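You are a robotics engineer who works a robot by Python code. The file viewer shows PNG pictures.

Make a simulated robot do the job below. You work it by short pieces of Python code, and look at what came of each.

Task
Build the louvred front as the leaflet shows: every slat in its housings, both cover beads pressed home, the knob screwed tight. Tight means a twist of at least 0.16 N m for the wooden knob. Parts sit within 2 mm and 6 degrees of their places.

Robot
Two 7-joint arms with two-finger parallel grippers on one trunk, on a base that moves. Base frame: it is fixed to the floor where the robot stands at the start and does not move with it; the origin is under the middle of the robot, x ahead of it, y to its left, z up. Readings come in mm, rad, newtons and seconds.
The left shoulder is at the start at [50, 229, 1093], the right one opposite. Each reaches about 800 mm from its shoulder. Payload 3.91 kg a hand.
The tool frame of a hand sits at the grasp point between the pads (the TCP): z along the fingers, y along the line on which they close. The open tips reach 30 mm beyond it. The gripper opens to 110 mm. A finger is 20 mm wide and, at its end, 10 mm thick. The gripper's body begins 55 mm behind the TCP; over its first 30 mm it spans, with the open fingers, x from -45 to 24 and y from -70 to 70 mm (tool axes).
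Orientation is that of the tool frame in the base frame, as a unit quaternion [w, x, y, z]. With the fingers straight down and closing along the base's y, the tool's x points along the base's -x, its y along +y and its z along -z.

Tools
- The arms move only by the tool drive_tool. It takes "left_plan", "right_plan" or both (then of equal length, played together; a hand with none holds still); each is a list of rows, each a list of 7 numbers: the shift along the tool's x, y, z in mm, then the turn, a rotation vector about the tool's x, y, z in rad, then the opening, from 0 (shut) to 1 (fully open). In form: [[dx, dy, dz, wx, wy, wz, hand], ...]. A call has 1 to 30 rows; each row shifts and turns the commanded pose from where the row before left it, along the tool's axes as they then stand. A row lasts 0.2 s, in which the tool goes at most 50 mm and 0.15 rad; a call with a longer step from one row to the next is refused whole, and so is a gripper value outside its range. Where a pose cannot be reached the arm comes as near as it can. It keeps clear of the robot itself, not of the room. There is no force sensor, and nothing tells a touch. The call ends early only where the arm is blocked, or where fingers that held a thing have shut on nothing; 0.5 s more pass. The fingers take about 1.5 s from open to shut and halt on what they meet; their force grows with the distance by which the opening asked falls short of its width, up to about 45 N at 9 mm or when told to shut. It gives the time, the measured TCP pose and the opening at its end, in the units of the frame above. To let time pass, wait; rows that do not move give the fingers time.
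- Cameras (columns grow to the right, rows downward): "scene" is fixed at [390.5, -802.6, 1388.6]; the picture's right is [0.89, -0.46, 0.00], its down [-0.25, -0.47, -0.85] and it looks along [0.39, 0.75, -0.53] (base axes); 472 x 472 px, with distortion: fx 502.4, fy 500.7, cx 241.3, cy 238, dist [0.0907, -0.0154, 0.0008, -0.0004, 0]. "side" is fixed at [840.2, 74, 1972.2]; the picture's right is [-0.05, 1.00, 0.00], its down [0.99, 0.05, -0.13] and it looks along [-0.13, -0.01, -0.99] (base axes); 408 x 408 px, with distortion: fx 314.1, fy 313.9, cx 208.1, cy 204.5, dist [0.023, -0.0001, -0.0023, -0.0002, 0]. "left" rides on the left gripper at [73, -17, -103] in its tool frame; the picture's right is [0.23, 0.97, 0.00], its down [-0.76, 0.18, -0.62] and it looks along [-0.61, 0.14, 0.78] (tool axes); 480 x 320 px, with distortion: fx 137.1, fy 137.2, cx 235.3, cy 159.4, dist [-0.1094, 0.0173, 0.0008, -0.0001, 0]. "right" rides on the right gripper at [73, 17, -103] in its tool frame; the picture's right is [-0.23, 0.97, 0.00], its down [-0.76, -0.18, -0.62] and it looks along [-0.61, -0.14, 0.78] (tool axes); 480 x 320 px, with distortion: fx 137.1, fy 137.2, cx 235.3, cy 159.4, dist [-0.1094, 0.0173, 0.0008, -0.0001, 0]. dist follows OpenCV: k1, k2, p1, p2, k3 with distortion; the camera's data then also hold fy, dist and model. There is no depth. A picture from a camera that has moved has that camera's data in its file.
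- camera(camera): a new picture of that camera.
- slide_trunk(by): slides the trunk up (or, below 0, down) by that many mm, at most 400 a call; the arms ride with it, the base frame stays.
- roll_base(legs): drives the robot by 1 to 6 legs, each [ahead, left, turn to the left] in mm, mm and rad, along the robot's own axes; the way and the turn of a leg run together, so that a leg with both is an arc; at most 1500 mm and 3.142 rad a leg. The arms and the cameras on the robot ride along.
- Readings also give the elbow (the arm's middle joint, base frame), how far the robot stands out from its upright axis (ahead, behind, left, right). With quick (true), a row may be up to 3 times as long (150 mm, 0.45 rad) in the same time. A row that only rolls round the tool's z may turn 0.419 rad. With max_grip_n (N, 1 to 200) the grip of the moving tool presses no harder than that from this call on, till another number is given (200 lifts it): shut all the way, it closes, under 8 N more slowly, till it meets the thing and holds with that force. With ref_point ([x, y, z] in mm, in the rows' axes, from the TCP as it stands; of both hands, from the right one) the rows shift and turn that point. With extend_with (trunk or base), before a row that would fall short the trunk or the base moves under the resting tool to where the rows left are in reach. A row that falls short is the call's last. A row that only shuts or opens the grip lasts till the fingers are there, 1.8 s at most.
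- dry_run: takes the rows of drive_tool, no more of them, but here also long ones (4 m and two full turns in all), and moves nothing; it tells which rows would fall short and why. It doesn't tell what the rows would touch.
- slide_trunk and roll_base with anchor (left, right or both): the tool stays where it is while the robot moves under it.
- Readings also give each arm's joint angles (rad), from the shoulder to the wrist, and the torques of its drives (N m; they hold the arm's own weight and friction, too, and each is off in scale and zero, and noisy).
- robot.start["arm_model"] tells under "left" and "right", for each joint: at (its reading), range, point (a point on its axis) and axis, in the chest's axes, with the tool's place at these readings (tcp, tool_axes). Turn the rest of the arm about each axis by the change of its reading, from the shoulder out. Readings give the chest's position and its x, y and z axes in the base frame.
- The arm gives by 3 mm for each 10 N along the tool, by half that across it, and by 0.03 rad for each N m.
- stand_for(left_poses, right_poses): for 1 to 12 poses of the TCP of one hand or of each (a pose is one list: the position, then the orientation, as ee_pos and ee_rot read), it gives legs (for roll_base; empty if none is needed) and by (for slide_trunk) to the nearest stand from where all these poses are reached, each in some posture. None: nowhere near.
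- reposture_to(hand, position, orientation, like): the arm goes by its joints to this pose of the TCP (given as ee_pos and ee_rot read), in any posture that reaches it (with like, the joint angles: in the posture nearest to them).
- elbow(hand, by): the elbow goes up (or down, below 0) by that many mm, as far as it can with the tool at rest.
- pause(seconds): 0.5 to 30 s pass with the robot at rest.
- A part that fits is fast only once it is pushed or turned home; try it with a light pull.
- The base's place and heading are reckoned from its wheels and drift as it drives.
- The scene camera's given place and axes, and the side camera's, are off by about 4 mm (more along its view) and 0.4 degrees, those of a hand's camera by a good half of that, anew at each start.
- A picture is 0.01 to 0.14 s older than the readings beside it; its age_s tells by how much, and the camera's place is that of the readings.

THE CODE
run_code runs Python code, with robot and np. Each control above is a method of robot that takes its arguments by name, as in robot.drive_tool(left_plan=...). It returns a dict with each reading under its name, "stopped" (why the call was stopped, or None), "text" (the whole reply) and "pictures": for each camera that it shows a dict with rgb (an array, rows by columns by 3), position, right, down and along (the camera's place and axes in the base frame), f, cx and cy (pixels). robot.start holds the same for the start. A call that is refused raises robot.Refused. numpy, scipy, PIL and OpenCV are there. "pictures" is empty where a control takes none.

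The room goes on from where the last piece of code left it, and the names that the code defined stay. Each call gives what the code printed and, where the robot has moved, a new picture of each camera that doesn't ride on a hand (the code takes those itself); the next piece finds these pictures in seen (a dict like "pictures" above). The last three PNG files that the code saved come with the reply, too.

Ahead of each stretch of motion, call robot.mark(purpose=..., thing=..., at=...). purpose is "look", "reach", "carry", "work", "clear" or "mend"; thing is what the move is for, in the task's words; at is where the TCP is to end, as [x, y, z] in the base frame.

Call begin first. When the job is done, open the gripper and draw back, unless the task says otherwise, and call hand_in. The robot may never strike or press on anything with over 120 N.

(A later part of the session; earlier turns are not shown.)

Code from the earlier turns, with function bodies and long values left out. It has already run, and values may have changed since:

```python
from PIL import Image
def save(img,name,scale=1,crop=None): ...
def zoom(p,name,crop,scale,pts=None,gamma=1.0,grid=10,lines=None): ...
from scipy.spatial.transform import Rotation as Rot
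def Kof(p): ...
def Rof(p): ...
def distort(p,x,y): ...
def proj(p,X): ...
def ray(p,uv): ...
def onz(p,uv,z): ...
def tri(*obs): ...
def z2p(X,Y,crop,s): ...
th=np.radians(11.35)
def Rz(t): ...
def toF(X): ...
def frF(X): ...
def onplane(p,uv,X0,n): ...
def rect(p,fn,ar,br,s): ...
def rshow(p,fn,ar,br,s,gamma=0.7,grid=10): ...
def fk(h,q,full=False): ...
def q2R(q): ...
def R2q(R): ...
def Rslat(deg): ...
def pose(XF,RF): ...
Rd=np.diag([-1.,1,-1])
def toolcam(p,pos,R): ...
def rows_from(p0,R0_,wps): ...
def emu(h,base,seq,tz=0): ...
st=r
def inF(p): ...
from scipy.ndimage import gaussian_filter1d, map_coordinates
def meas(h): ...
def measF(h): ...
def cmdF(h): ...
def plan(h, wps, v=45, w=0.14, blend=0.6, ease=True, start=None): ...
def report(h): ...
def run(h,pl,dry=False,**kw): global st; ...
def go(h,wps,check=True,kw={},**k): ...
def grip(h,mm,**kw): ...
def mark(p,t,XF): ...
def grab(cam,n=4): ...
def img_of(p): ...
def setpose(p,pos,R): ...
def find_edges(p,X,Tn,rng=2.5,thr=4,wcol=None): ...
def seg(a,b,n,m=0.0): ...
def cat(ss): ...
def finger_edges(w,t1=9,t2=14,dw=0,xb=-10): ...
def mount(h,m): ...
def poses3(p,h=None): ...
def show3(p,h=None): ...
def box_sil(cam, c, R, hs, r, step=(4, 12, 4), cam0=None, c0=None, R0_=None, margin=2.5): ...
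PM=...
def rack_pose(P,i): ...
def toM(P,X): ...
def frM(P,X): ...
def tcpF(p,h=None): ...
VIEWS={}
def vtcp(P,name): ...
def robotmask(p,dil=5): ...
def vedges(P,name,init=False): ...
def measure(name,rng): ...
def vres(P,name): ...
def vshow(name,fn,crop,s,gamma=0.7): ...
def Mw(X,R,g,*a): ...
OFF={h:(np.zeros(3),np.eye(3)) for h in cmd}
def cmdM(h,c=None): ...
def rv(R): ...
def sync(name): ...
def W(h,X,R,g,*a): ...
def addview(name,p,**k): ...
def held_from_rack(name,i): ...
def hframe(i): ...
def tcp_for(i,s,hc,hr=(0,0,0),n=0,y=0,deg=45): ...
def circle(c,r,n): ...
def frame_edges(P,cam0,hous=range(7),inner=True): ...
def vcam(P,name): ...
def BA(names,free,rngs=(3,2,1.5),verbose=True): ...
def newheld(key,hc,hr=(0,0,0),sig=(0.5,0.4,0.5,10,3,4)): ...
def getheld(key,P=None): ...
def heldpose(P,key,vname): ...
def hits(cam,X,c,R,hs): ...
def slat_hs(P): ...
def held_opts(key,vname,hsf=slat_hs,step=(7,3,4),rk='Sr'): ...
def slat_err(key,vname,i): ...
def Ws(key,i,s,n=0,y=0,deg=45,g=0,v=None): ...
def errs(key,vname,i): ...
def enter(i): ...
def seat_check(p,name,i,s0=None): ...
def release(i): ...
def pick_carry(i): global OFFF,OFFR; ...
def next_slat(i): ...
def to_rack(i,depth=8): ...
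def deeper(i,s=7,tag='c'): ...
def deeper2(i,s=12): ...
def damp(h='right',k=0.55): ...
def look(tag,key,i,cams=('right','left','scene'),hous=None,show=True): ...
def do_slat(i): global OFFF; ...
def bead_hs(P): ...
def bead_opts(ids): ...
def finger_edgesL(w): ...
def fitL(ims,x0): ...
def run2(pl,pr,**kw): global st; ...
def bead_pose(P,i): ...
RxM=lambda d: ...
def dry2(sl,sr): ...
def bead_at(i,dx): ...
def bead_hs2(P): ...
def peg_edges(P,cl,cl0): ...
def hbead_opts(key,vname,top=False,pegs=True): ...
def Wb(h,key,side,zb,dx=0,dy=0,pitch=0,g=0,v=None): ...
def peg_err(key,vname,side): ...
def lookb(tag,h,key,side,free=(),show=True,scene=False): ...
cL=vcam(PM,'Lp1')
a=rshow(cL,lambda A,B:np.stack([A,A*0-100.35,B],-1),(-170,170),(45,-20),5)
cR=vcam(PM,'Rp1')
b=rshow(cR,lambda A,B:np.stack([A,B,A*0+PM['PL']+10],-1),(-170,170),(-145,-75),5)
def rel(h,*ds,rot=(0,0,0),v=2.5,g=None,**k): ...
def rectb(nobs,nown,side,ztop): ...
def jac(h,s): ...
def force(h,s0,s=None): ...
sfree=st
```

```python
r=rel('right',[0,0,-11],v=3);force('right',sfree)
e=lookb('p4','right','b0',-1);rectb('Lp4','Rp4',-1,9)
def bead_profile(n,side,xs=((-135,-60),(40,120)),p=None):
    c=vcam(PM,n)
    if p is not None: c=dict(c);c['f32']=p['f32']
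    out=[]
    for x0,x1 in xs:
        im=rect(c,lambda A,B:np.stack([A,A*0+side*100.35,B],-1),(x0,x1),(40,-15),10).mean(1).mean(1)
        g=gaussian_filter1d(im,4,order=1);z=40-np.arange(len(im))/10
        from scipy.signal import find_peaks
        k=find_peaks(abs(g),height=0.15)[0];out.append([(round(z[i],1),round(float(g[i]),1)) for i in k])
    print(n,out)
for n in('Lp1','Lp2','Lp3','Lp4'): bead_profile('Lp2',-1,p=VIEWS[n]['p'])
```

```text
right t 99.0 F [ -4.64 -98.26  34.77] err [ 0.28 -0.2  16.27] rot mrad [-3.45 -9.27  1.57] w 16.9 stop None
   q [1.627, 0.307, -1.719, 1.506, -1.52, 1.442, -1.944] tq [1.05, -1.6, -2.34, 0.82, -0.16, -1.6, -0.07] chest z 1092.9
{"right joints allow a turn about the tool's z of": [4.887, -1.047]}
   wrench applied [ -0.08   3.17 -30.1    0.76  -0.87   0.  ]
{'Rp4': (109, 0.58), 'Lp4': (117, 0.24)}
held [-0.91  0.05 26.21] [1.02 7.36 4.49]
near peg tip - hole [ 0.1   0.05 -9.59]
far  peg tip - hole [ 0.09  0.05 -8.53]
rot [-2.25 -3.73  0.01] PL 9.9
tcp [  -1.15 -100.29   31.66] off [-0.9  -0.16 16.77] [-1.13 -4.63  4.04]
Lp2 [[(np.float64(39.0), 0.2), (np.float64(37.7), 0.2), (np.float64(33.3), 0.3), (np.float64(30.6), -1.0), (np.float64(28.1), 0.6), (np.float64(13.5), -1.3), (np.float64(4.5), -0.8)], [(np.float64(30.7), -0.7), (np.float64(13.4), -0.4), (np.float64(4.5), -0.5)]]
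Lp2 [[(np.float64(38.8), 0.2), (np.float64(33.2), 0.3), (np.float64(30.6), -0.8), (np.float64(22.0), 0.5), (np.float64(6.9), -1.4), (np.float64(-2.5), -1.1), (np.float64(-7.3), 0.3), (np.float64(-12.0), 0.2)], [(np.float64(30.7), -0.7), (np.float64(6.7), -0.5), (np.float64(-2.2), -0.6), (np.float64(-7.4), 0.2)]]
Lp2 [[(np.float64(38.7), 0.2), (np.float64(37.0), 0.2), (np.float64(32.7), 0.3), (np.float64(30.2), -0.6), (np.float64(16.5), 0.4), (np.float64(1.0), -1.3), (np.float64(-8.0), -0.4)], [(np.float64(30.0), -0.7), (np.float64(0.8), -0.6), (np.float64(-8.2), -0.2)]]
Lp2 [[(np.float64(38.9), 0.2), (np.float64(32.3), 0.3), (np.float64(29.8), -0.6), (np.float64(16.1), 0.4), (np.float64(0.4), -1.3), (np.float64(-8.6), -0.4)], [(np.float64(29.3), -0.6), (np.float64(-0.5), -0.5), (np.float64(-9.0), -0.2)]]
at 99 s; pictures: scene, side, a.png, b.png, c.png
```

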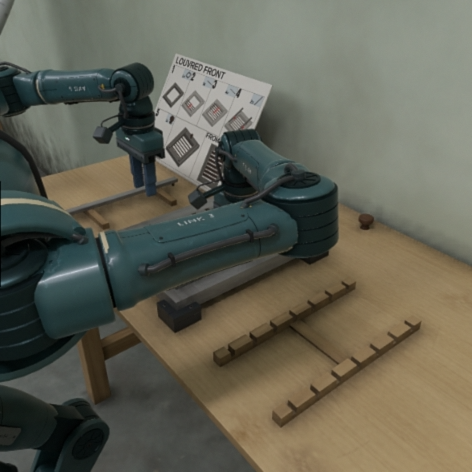

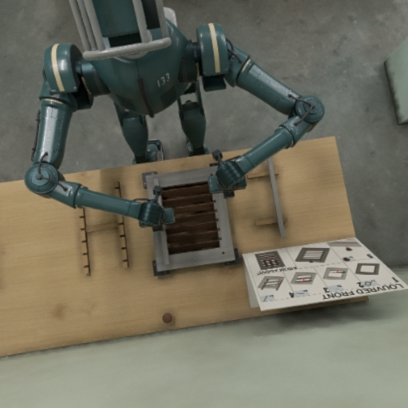

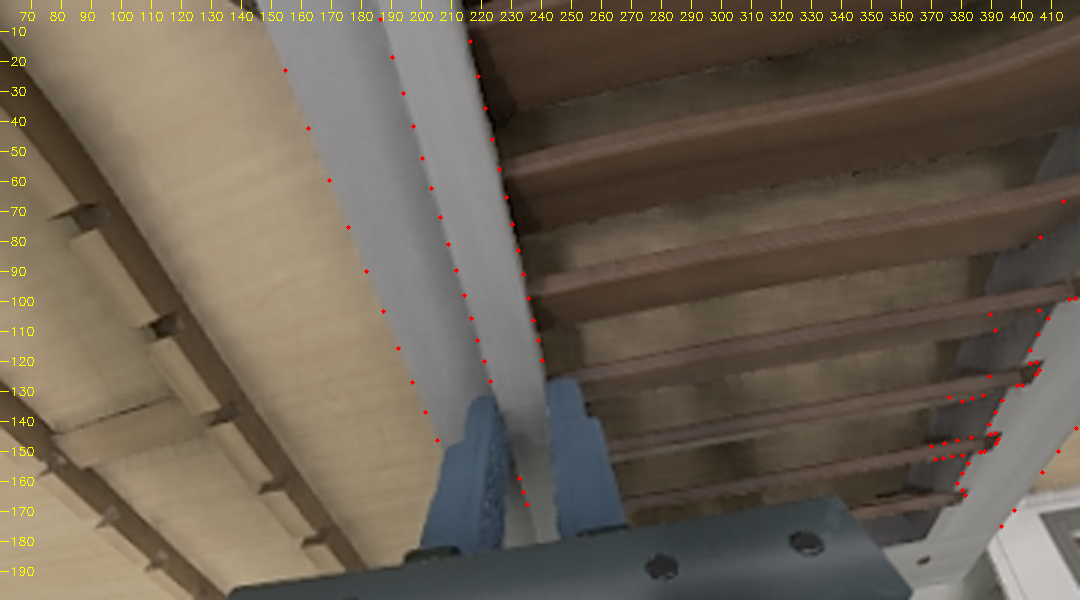

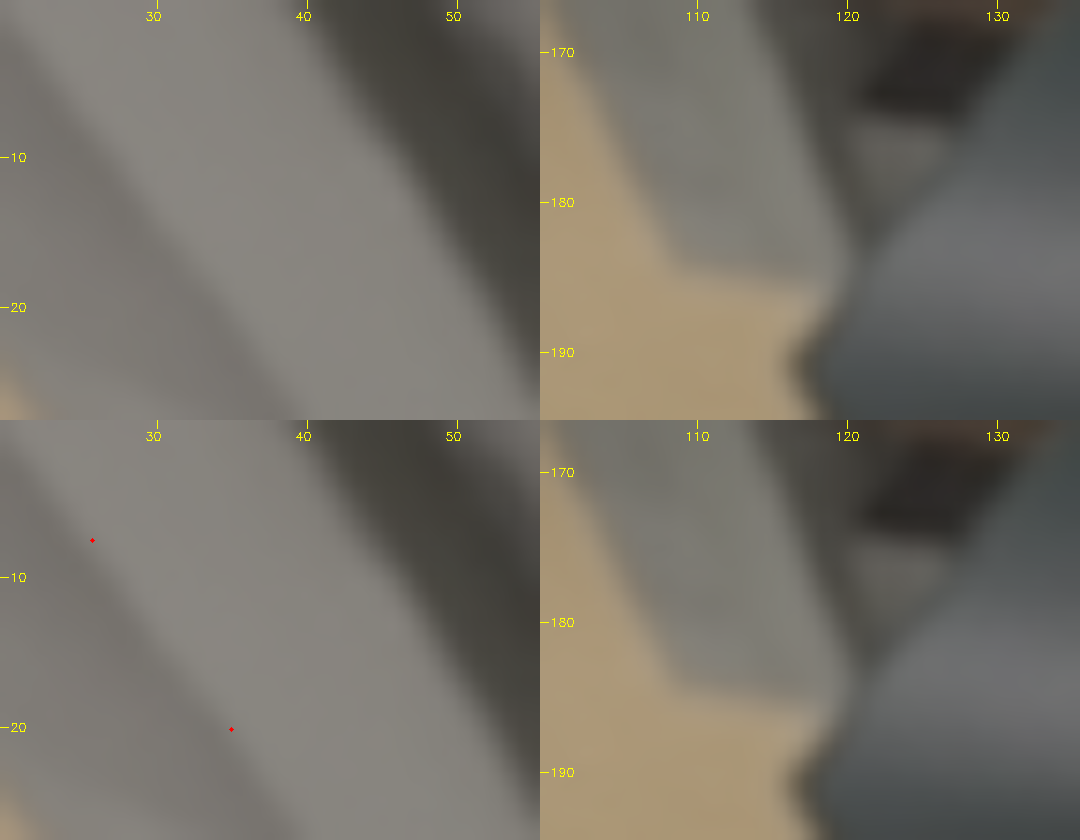

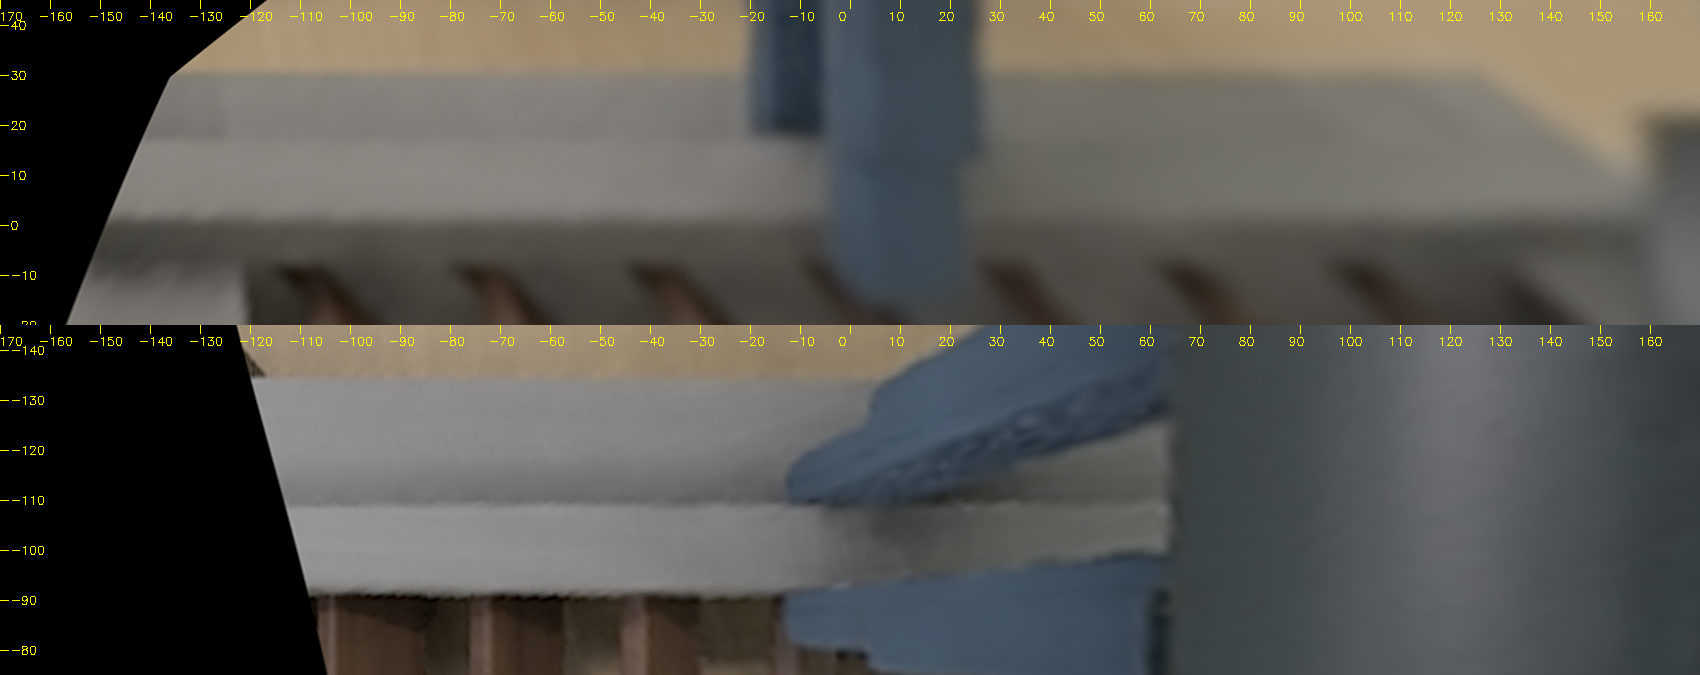

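```python
def bead_profile(n,side,xs=((-135,-60),(40,120)),p=None):
    from scipy.signal import find_peaks
    c=vcam(PM,n)
    if p is not None: c=dict(c);c['f32']=p['f32']
    out=[]
    for x0,x1 in xs:
        im=rect(c,lambda A,B:np.stack([A,A*0+side*100.35,B],-1),(x0,x1),(40,-15),10).mean(1).mean(1)
        g=gaussian_filter1d(im,4,order=1);z=40-np.arange(len(im))/10
        k=find_peaks(abs(g),height=0.2)[0];out.append([(round(float(z[i]),1),round(float(g[i]),1)) for i in k])
    print(n,out)
r=rel('right',[0,0,20],v=6);force('right',sfree)
Lp5=grab('left',6);Sp5=grab('scene',4);Rp5=grab('right',4)
bead_profile('Lp2',-1,p=Lp5)
c=dict(vcam(PM,'Lp2'));c['f32']=Lp5['f32']
Image.fromarray(rshow(c,lambda A,B:np.stack([A,A*0-100.35,B],-1),(-170,170),(45,-20),5)).save('a.png')
Image.fromarray(np.hstack([zoom(p,None,(150,280,215,340),9,gamma=0.6) for p in(VIEWS['Sp4']['p'],Sp5)])).save('b.png')
```

```text
right t 100.4 F [ -4.57 -98.38  34.87] err [ 0.35 -0.31 -3.63] rot mrad [-3.45 -9.27  1.57] w 16.9 stop None
   q [1.63, 0.312, -1.717, 1.518, -1.522, 1.442, -1.937] tq [15.75, -0.01, 7.77, -0.44, 0.14, 0.31, -0.2] chest z 1092.2
{"right joints allow a turn about the tool's z of": [4.887, -1.047]}
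   wrench applied [ 1.44  0.84  7.46 -0.41  0.52  0.11]
Lp2 [[(38.9, 0.2), (37.1, 0.2), (32.8, 0.3), (30.2, -0.6), (16.6, 0.3), (1.1, -1.3), (-7.9, -0.4)], [(30.4, -0.6), (1.1, -0.5), (-7.6, -0.2)]]
at 100 s; pictures: scene, side, a.png, b.png
```

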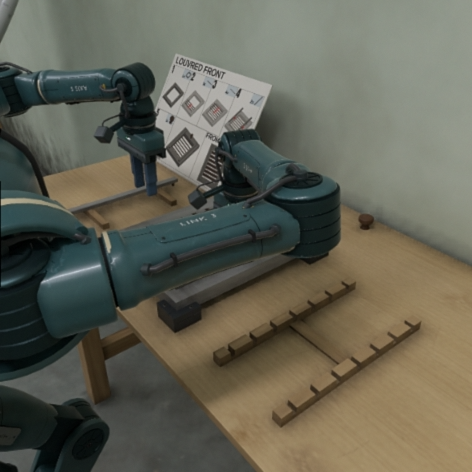

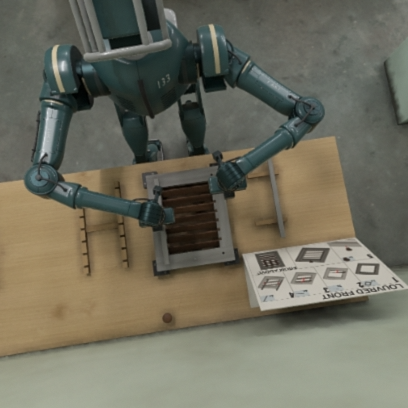

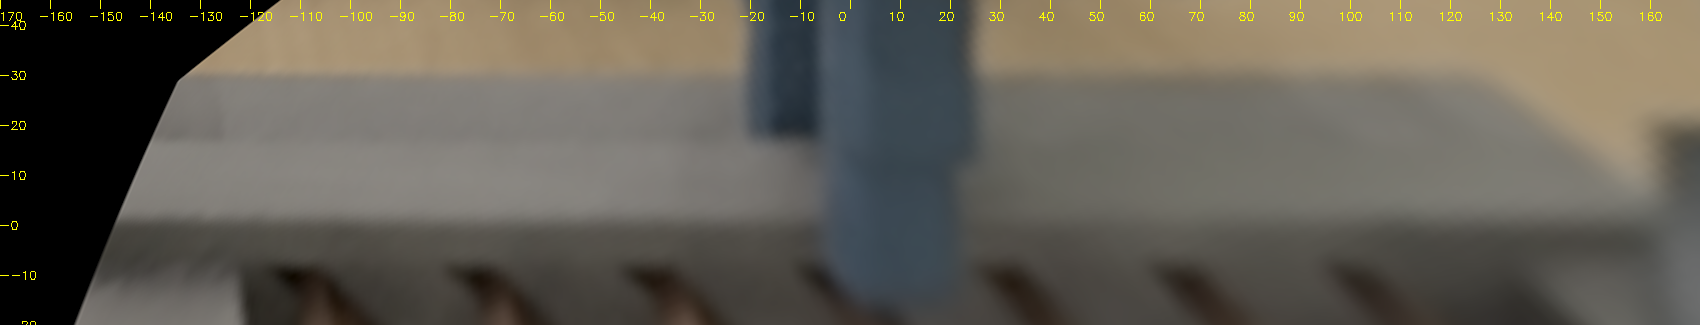

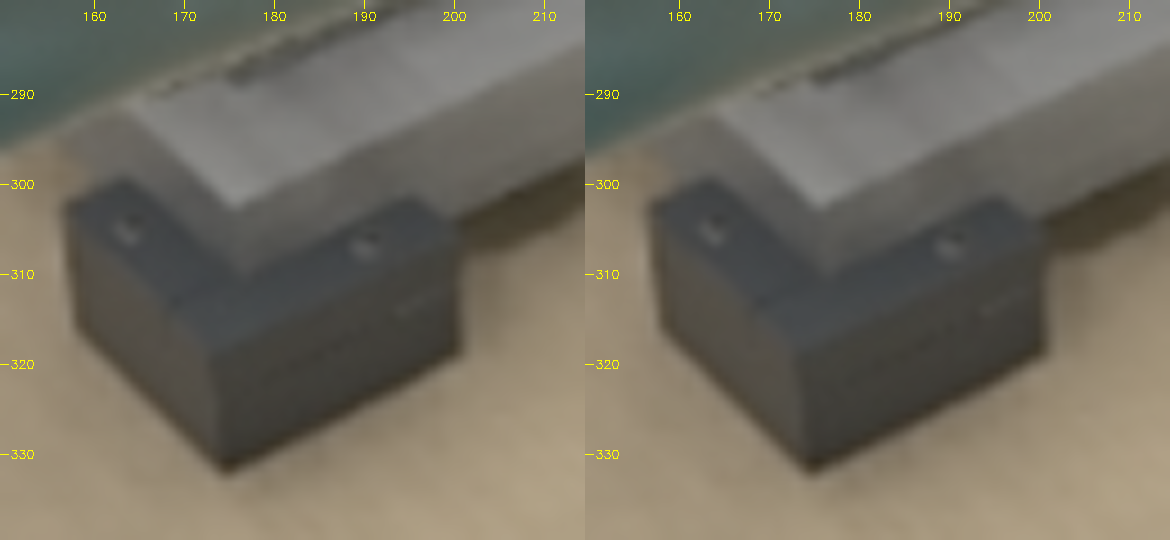

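```python
a,A=cmdM('right');OFF['right']=(np.array([-0.5,0,-0.4]),Rot.from_rotvec(np.array([0,-2,5.])/1000).as_matrix())
p0=plan('right',[Mw(a+[0,0,-3],A,0)],ease=False);p0.append((p0[-1][0],p0[-1][1],30/110))
p1=plan('right',[Mw(a+[0,0,20],A,34,15),W('right',[-80,-150,100],Rd,55,30)],start=p0[-1])
mark('clear','first cover bead',frM(PM,[-80,-150,100]))
print(run('right',p0+p1,dry=True));r=run('right',p0+p1)
Xb,Ab=bead_at(1,0);print(Xb)
mark('reach','second cover bead',frM(PM,Xb+[0,0,22.5]))
r=go('left',[W('left',Xb+[0,-5,95],Ab,40,32),W('left',Xb+[0,0,65],Ab,38,16),W('left',Xb+[0,0,42],Ab,36,9)])
p=grab('left',6);addview('LC0',p,sig=0.3,**bead_opts((1,)));BA(['LC0'],[],(3,2,1.3));sync('LC0')
vshow('LC0','a.png',(0,0,420,220),4)
```

```text
every row is in reach
right t 102.9 F [ -84.05 -145.76  104.37] err [0.11 2.19 0.36] rot mrad [-2.61 -7.77 -2.91] w 55.6 stop None
   q [1.758, 0.546, -1.628, 1.923, -1.414, 1.552, -1.758] tq [11.11, -0.53, 5.32, -0.66, 0.11, 0.06, -0.11] chest z 1092.5
{"right joints allow a turn about the tool's z of": [5.236, -1.222]}
[-35.02 325.58 -24.07]
left t 105.6 F [-41.94 327.71  22.17] err [-1.57 -0.82  0.62] rot mrad [4.39 1.79 4.21] w 35.7 stop None
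   q [1.375, 1.222, -1.44, 1.709, -1.644, 1.532, -2.658] tq [15.04, 2.76, 6.76, -0.9, 0.05, -0.14, -0.03] chest z 1092.5
{"left joints allow a turn about the tool's z of": [0.349, -5.585]}
{'LC0': (131, 0.36)}
LC0_0=-0.07(0.28) LC0_1=0.91(0.10) LC0_2=0.65(0.24) LC0_3=-0.83(1.18) LC0_4=-2.10(0.80) LC0_5=-0.27(0.85)
tcp [-36.81 326.7   19.04] off [-1.19  0.22  1.11] [ 2.73 -0.79  4.17]
at 106 s; pictures: scene, side, a.png
```

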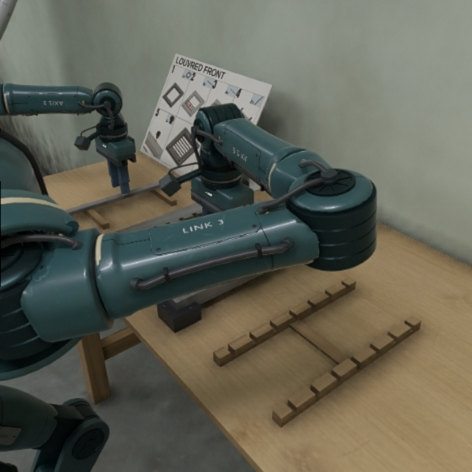

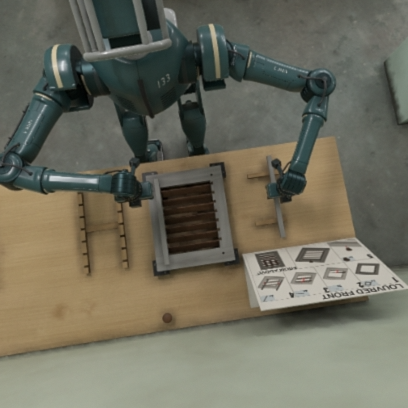

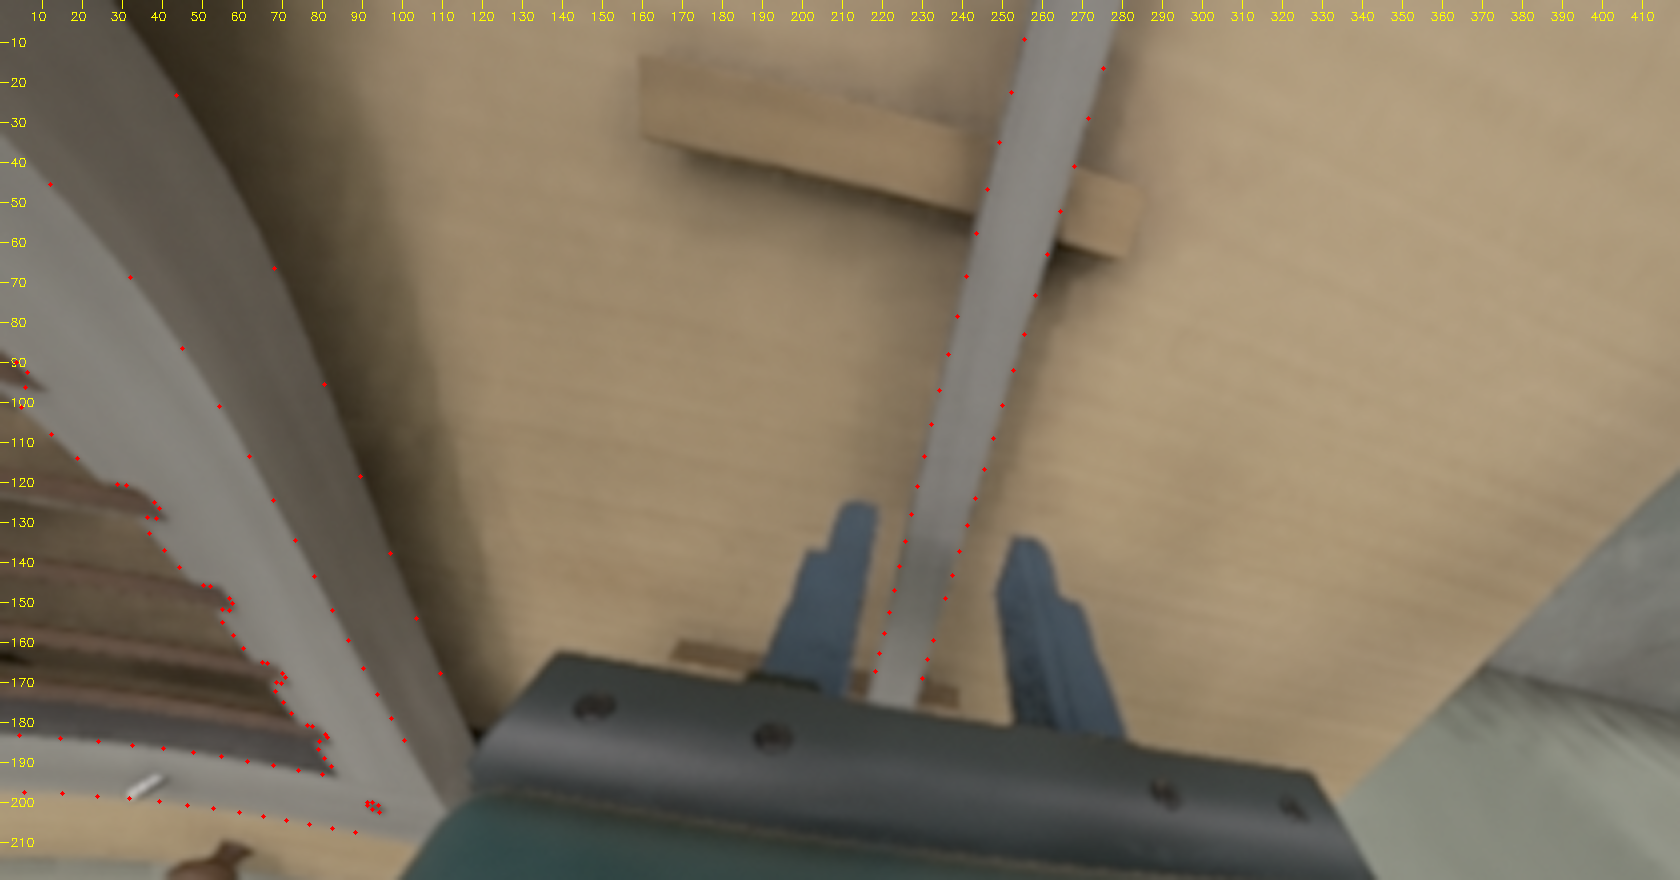

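```python
OFF['left']=(np.array([-0.7,0,0.6]),OFF['left'][1])
pl=plan('left',[W('left',Xb+[0,0,23],Ab,30,9)]);pl.append((pl[-1][0],pl[-1][1],0.0))
r=run('left',pl,max_grip_n=200);assert 15<r['left_width']<18.5
p=grab('left',6);addview('LC1',p,sig=0.3);BA(['LC1'],[],(3,2,1.3));sync('LC1')
a,A=vtcp(PM,'LC1');c,R=bead_pose(PM,1);c[2]=PM['Bz']-4.5;hc=A.T@(c-a);hr_=rv(A.T@R@Rd);print(hc,hr_)
kb1=newheld('b1',[hc[0],0,hc[2]],(0,hr_[1],0),sig=(0.6,0.5,0.6,3,3,4))
a,A=cmdM('left');OFF['left']=(np.array([0,-0.3,0.2]),Rot.from_rotvec(np.array([2,-1,2.])/1000).as_matrix())
mark('carry','second cover bead',Wb('left','b1',1,0)[0])
r=go('left',[Mw(a+[0,0,12],A,0,12),Mw(a+[0,-15,62],A,0,25),Wb('left','b1',1,34,dy=8,v=32),Wb('left','b1',1,15.5,v=8)])
e=lookb('q0','left','b1',1,['PL']);rectb('Rq0','Lq0',1,24)
```

```text
left t 107.2 F [-40.77 327.98   1.57] err [-1.7   0.35 -0.38] rot mrad [3.14 3.19 1.42] w 16.7 stop None
   q [1.339, 1.211, -1.452, 1.696, -1.663, 1.485, -2.669] tq [14.92, 3.2, 7.25, -1.3, 0.03, -0.16, 0.09] chest z 1092.5
{"left joints allow a turn about the tool's z of": [0.349, -5.585]}
{'LC1': (81, 0.26)}
LC1_0=-0.09(0.35) LC1_1=-0.08(0.33) LC1_2=-0.52(0.31) LC1_3=0.24(1.24) LC1_4=-2.56(1.00) LC1_5=-0.07(1.24)
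tcp [-35.73 325.31  -2.04] off [-1.41 -0.27 -0.37] [ 3.72 -0.02  0.43]
[-0.73  0.25 26.53] [ 0.98 -0.78 -3.74]
left t 110.3 F [ -6.78 101.97  49.37] err [-1.36 -0.74 -0.7 ] rot mrad [4.39 2.01 8.02] w 16.7 stop None
   q [1.468, 0.674, -1.459, 1.688, -1.644, 1.63, -2.138] tq [20.42, 1.72, 7.13, -1.48, 0.09, -0.18, 0.04] chest z 1093.1
{"left joints allow a turn about the tool's z of": [0.873, -5.061]}
{'Lq0': (94, 0.39), 'Rq0': (188, 0.36)}
held [-1.2  -0.71 26.14] [ 1.22 -1.03 -2.54]
near peg tip - hole [-1.11 -0.78  4.3 ]
far  peg tip - hole [-1.11 -0.04  4.21]
rot [-2.77  0.31  2.59] PL 10.72
tcp [ -2.26 100.74  45.74] off [-1.55  0.08 -0.71] [ 0.45 -0.43  2.05]
at 110 s; pictures: scene, side, a.png, b.png, c.png
```

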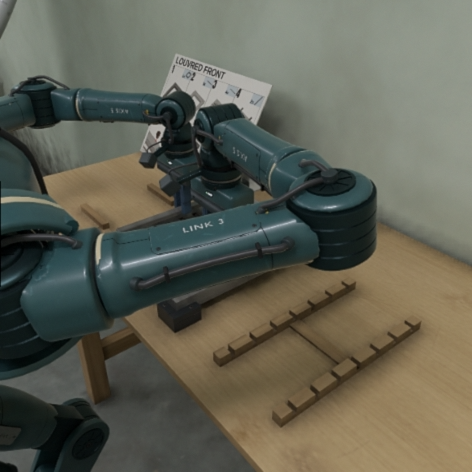

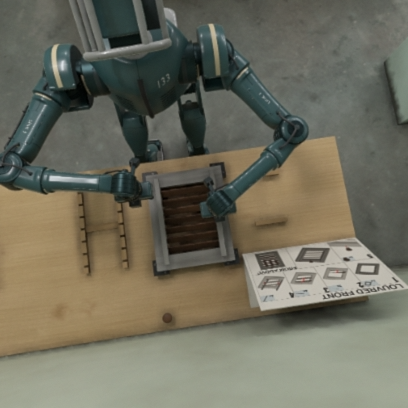

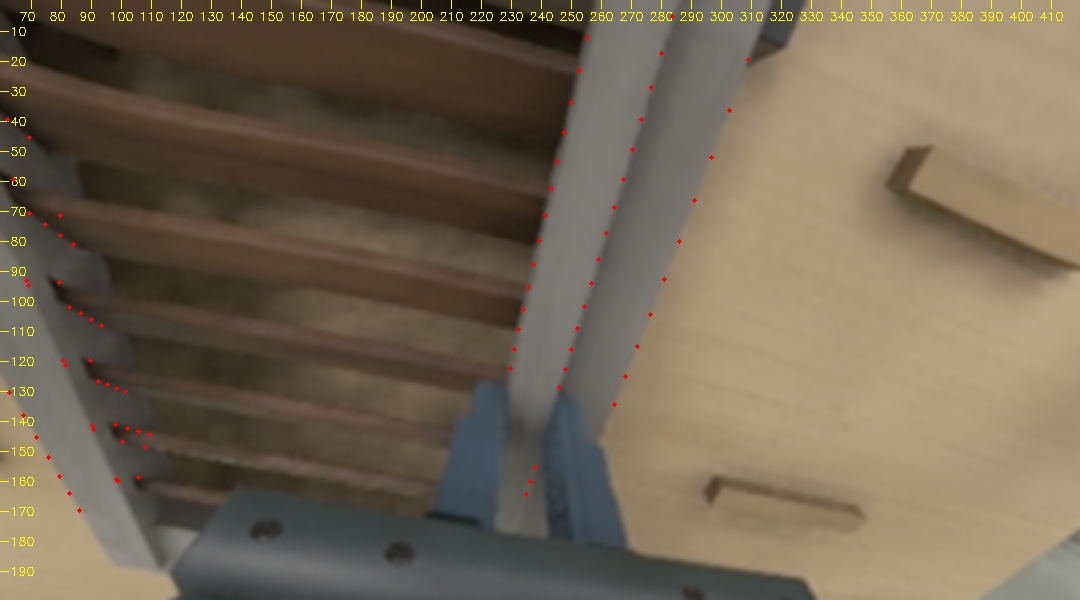

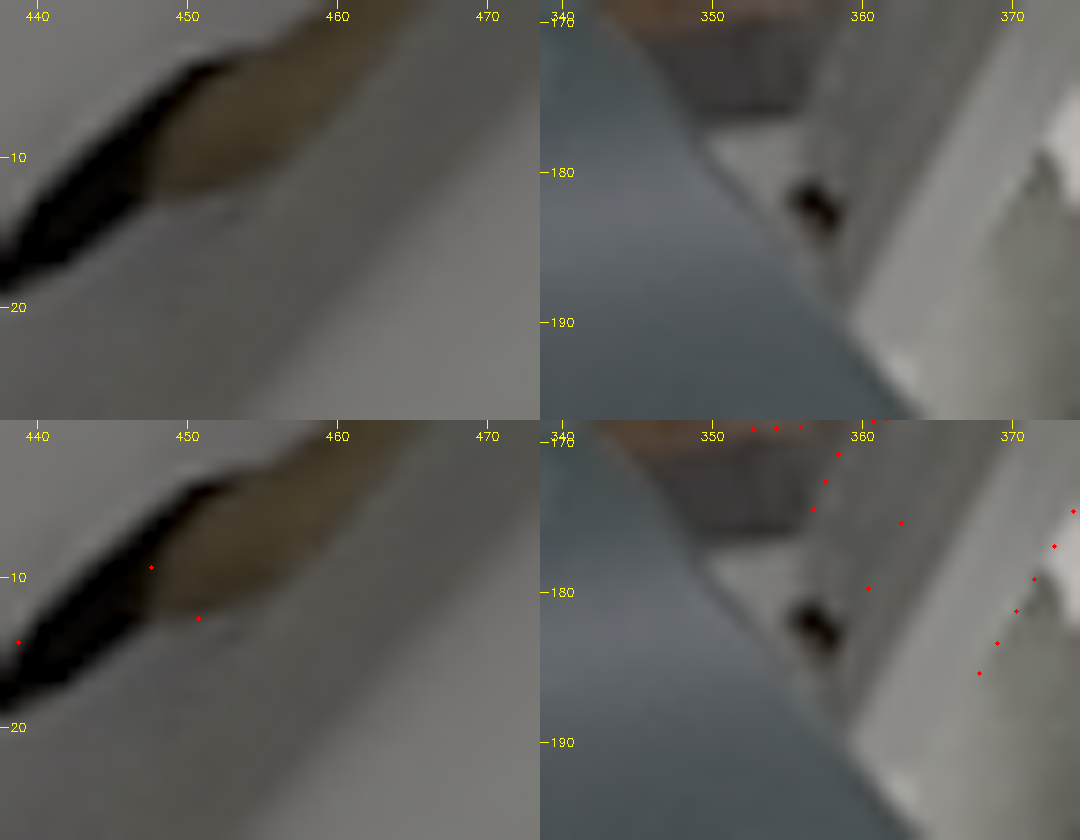

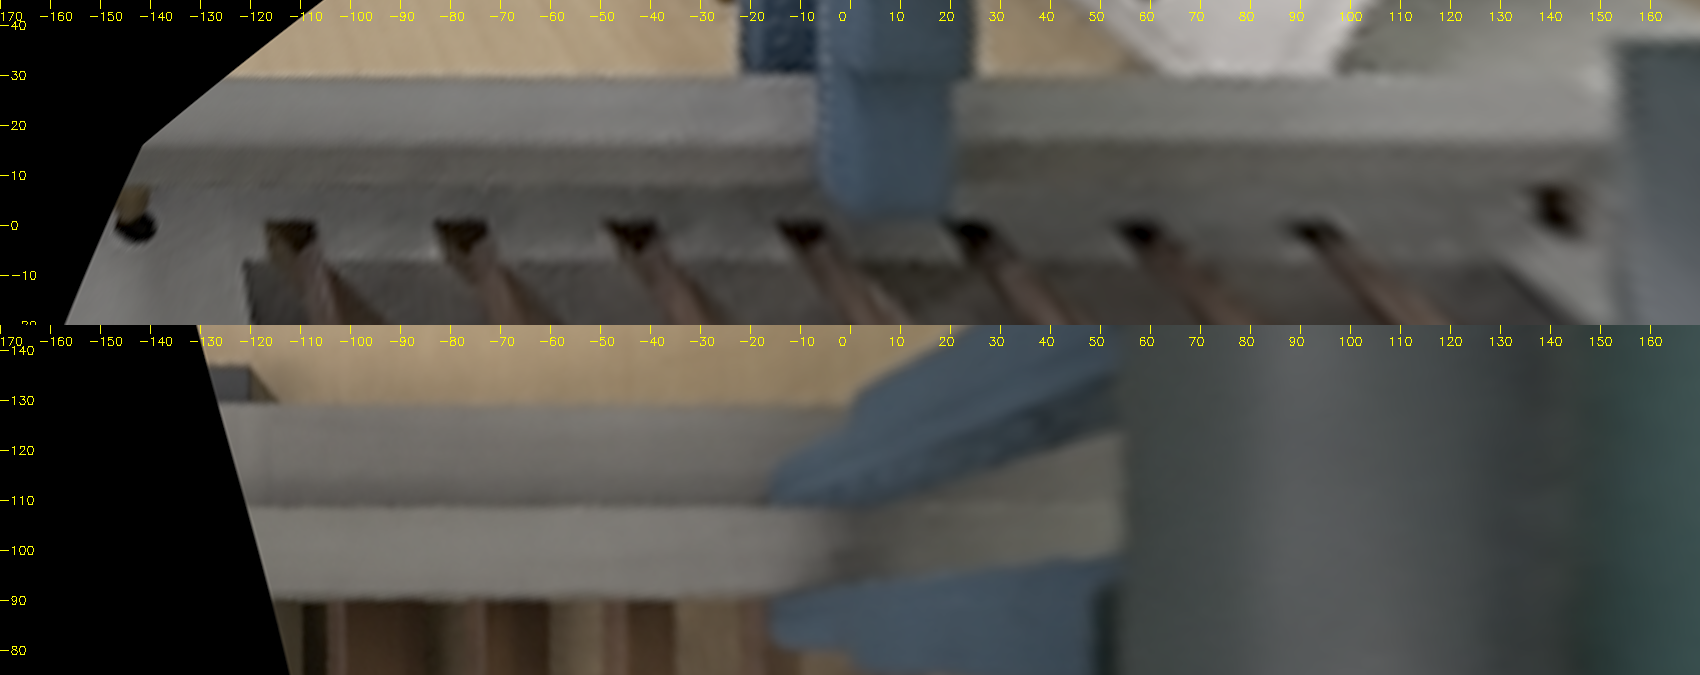

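```python
r=rel('left',[0.9,0.35,-3.0],rot=(0,0,-2.5))
e=lookb('q1','left','b1',1);rectb('Rq1','Lq1',1,21)
```

```text
left t 111.2 F [ -4.11 103.58  45.87] err [ 0.4   0.52 -1.2 ] rot mrad [ 4.4   2.   10.52] w 16.7 stop None
   q [1.463, 0.675, -1.461, 1.681, -1.648, 1.625, -2.145] tq [20.25, 2.16, 7.24, -1.24, 0.12, -0.16, -0.04] chest z 1093.1
{"left joints allow a turn about the tool's z of": [0.698, -5.061]}
{'Lq1': (91, 0.43), 'Rq1': (182, 0.35)}
held [-0.44 -0.7  25.94] [ 0.43  0.66 -3.16]
near peg tip - hole [-0.2   0.04  1.5 ]
far  peg tip - hole [-0.2   1.42  0.91]
rot [-1.81  2.05  4.82] PL 10.72
tcp [ -0.58 101.84  42.49] off [-0.77  0.84 -0.96] [ 0.62 -0.39  6.16]
at 111 s; pictures: scene, side, a.png, b.png, c.png
```

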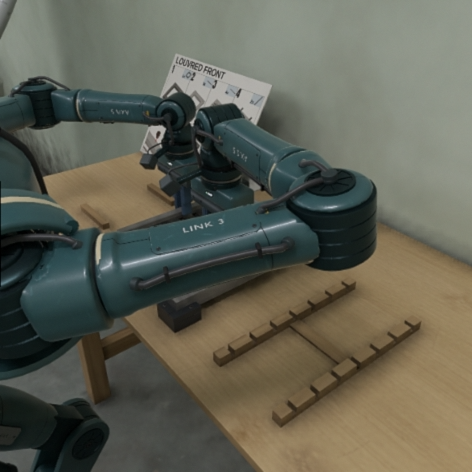

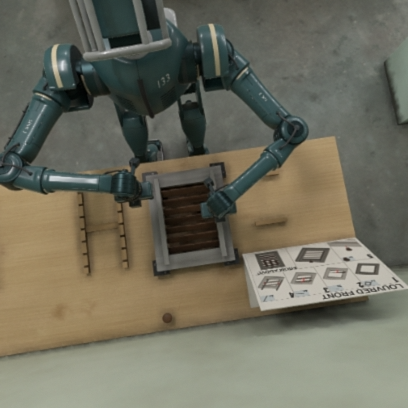

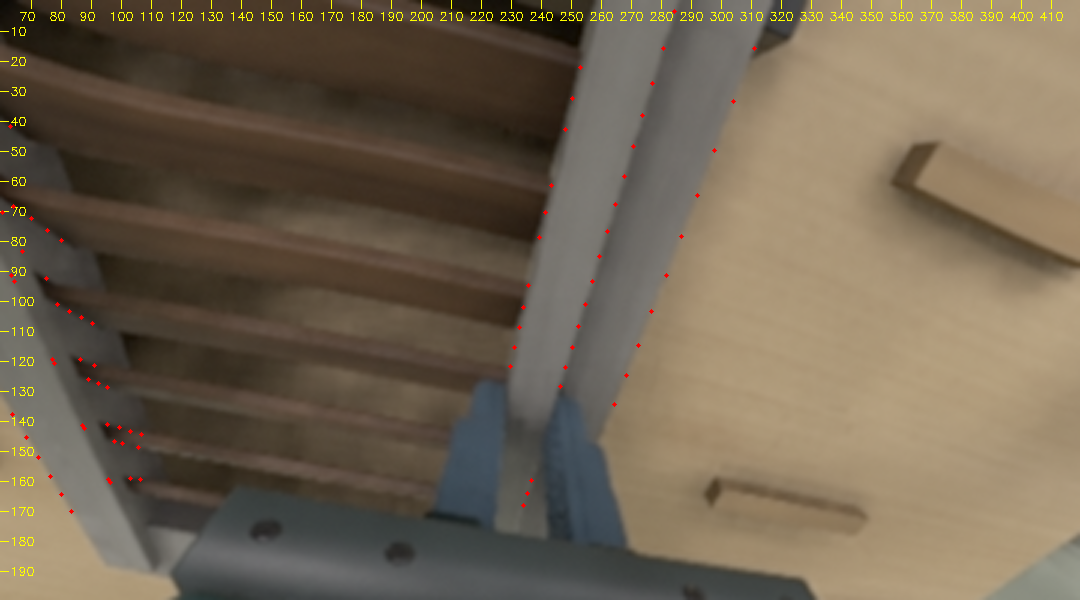

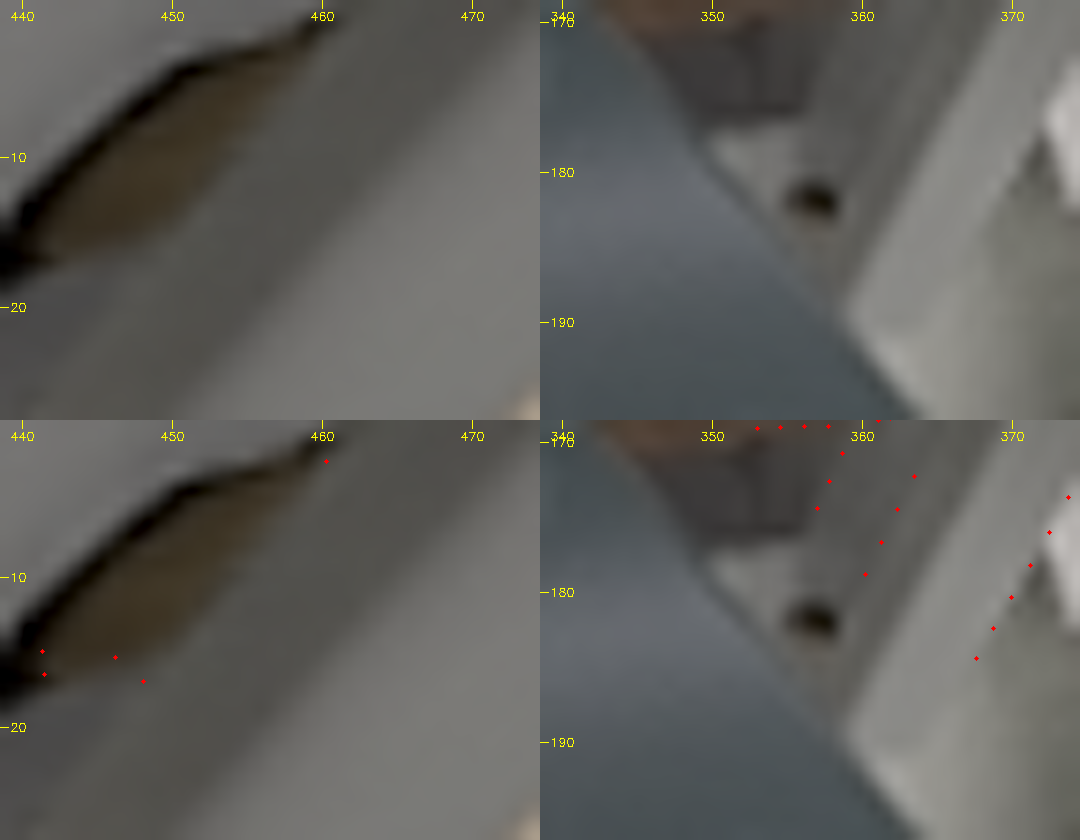

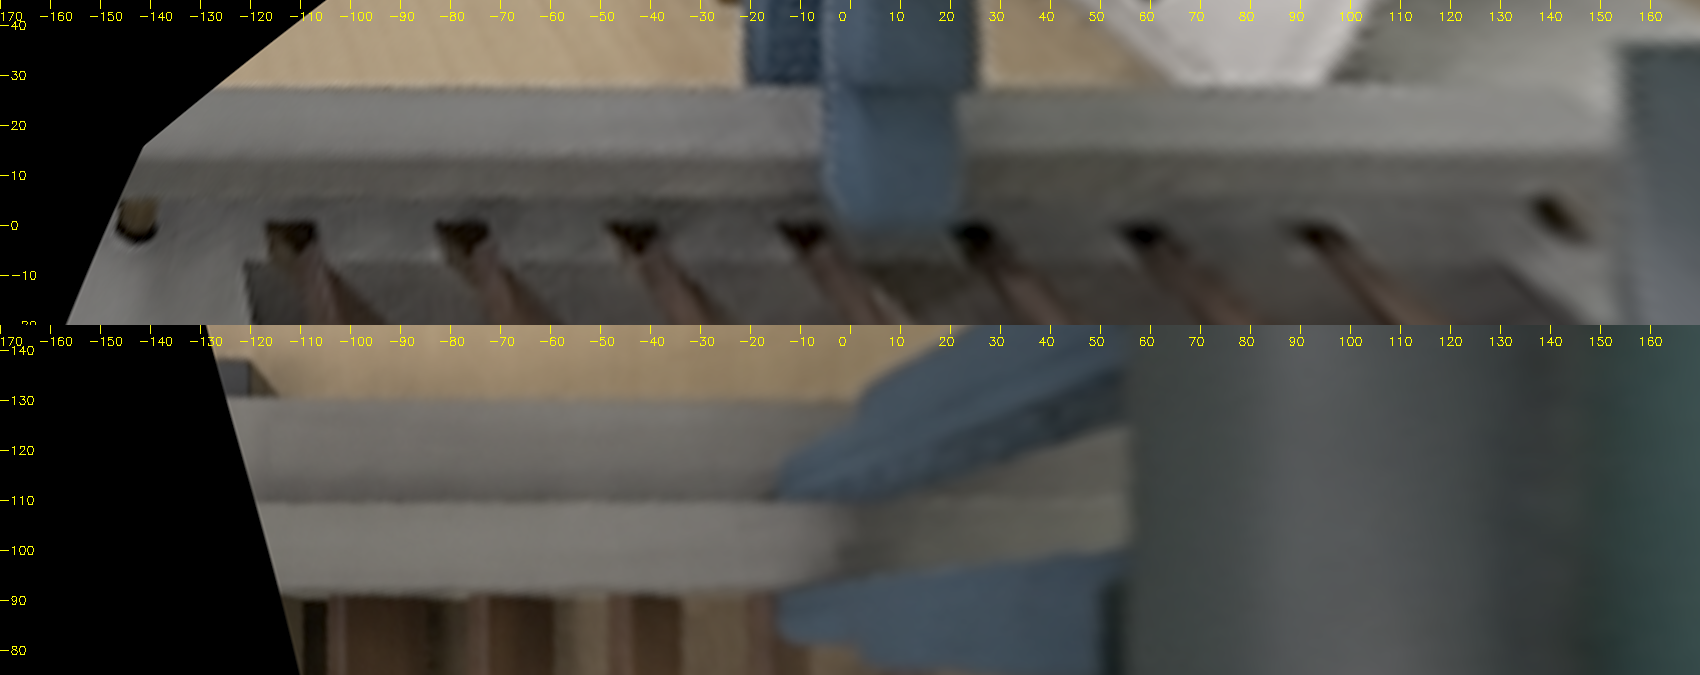

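```python
sfree=st
a,A=cmdM('left');A2=Rz(-0.0045)@A
p0=plan('left',[Mw(a+[0,-0.55,-0.6],A2,0)],ease=False);p1=plan('left',[Mw(a+[0,-0.55,-4.5],A2,0)],v=2,start=p0[-1])
r=run('left',p0+p1);force('left',sfree)
e=lookb('q2','left','b1',1);rectb('Rq2','Lq2',1,17)
```

```text
left t 112.4 F [ -5.29 102.8   42.27] err [-0.77  0.28 -0.3 ] rot mrad [ 4.18 -0.01  3.08] w 16.7 stop None
   q [1.456, 0.674, -1.466, 1.681, -1.656, 1.618, -2.15] tq [19.89, 1.73, 6.8, -1.77, 0.17, -0.24, -0.08] chest z 1093.1
{"left joints allow a turn about the tool's z of": [0.698, -5.061]}
   wrench applied [ 3.28 -1.4  -1.35  0.18  0.62 -0.04]
{'Lq2': (91, 0.44), 'Rq2': (143, 0.36)}
held [-0.73 -0.8  25.9 ] [ 0.64 -0.99 -2.05]
near peg tip - hole [ 0.03  0.26 -2.84]
far  peg tip - hole [ 0.03 -0.54 -2.56]
rot [ 0.01 -0.98 -2.79] PL 10.72
tcp [ -0.71 101.    38.55] off [-0.9   0.55 -0.4 ] [ 2.64 -1.78  4.17]
at 112 s; pictures: scene, side, a.png, b.png, c.png
```

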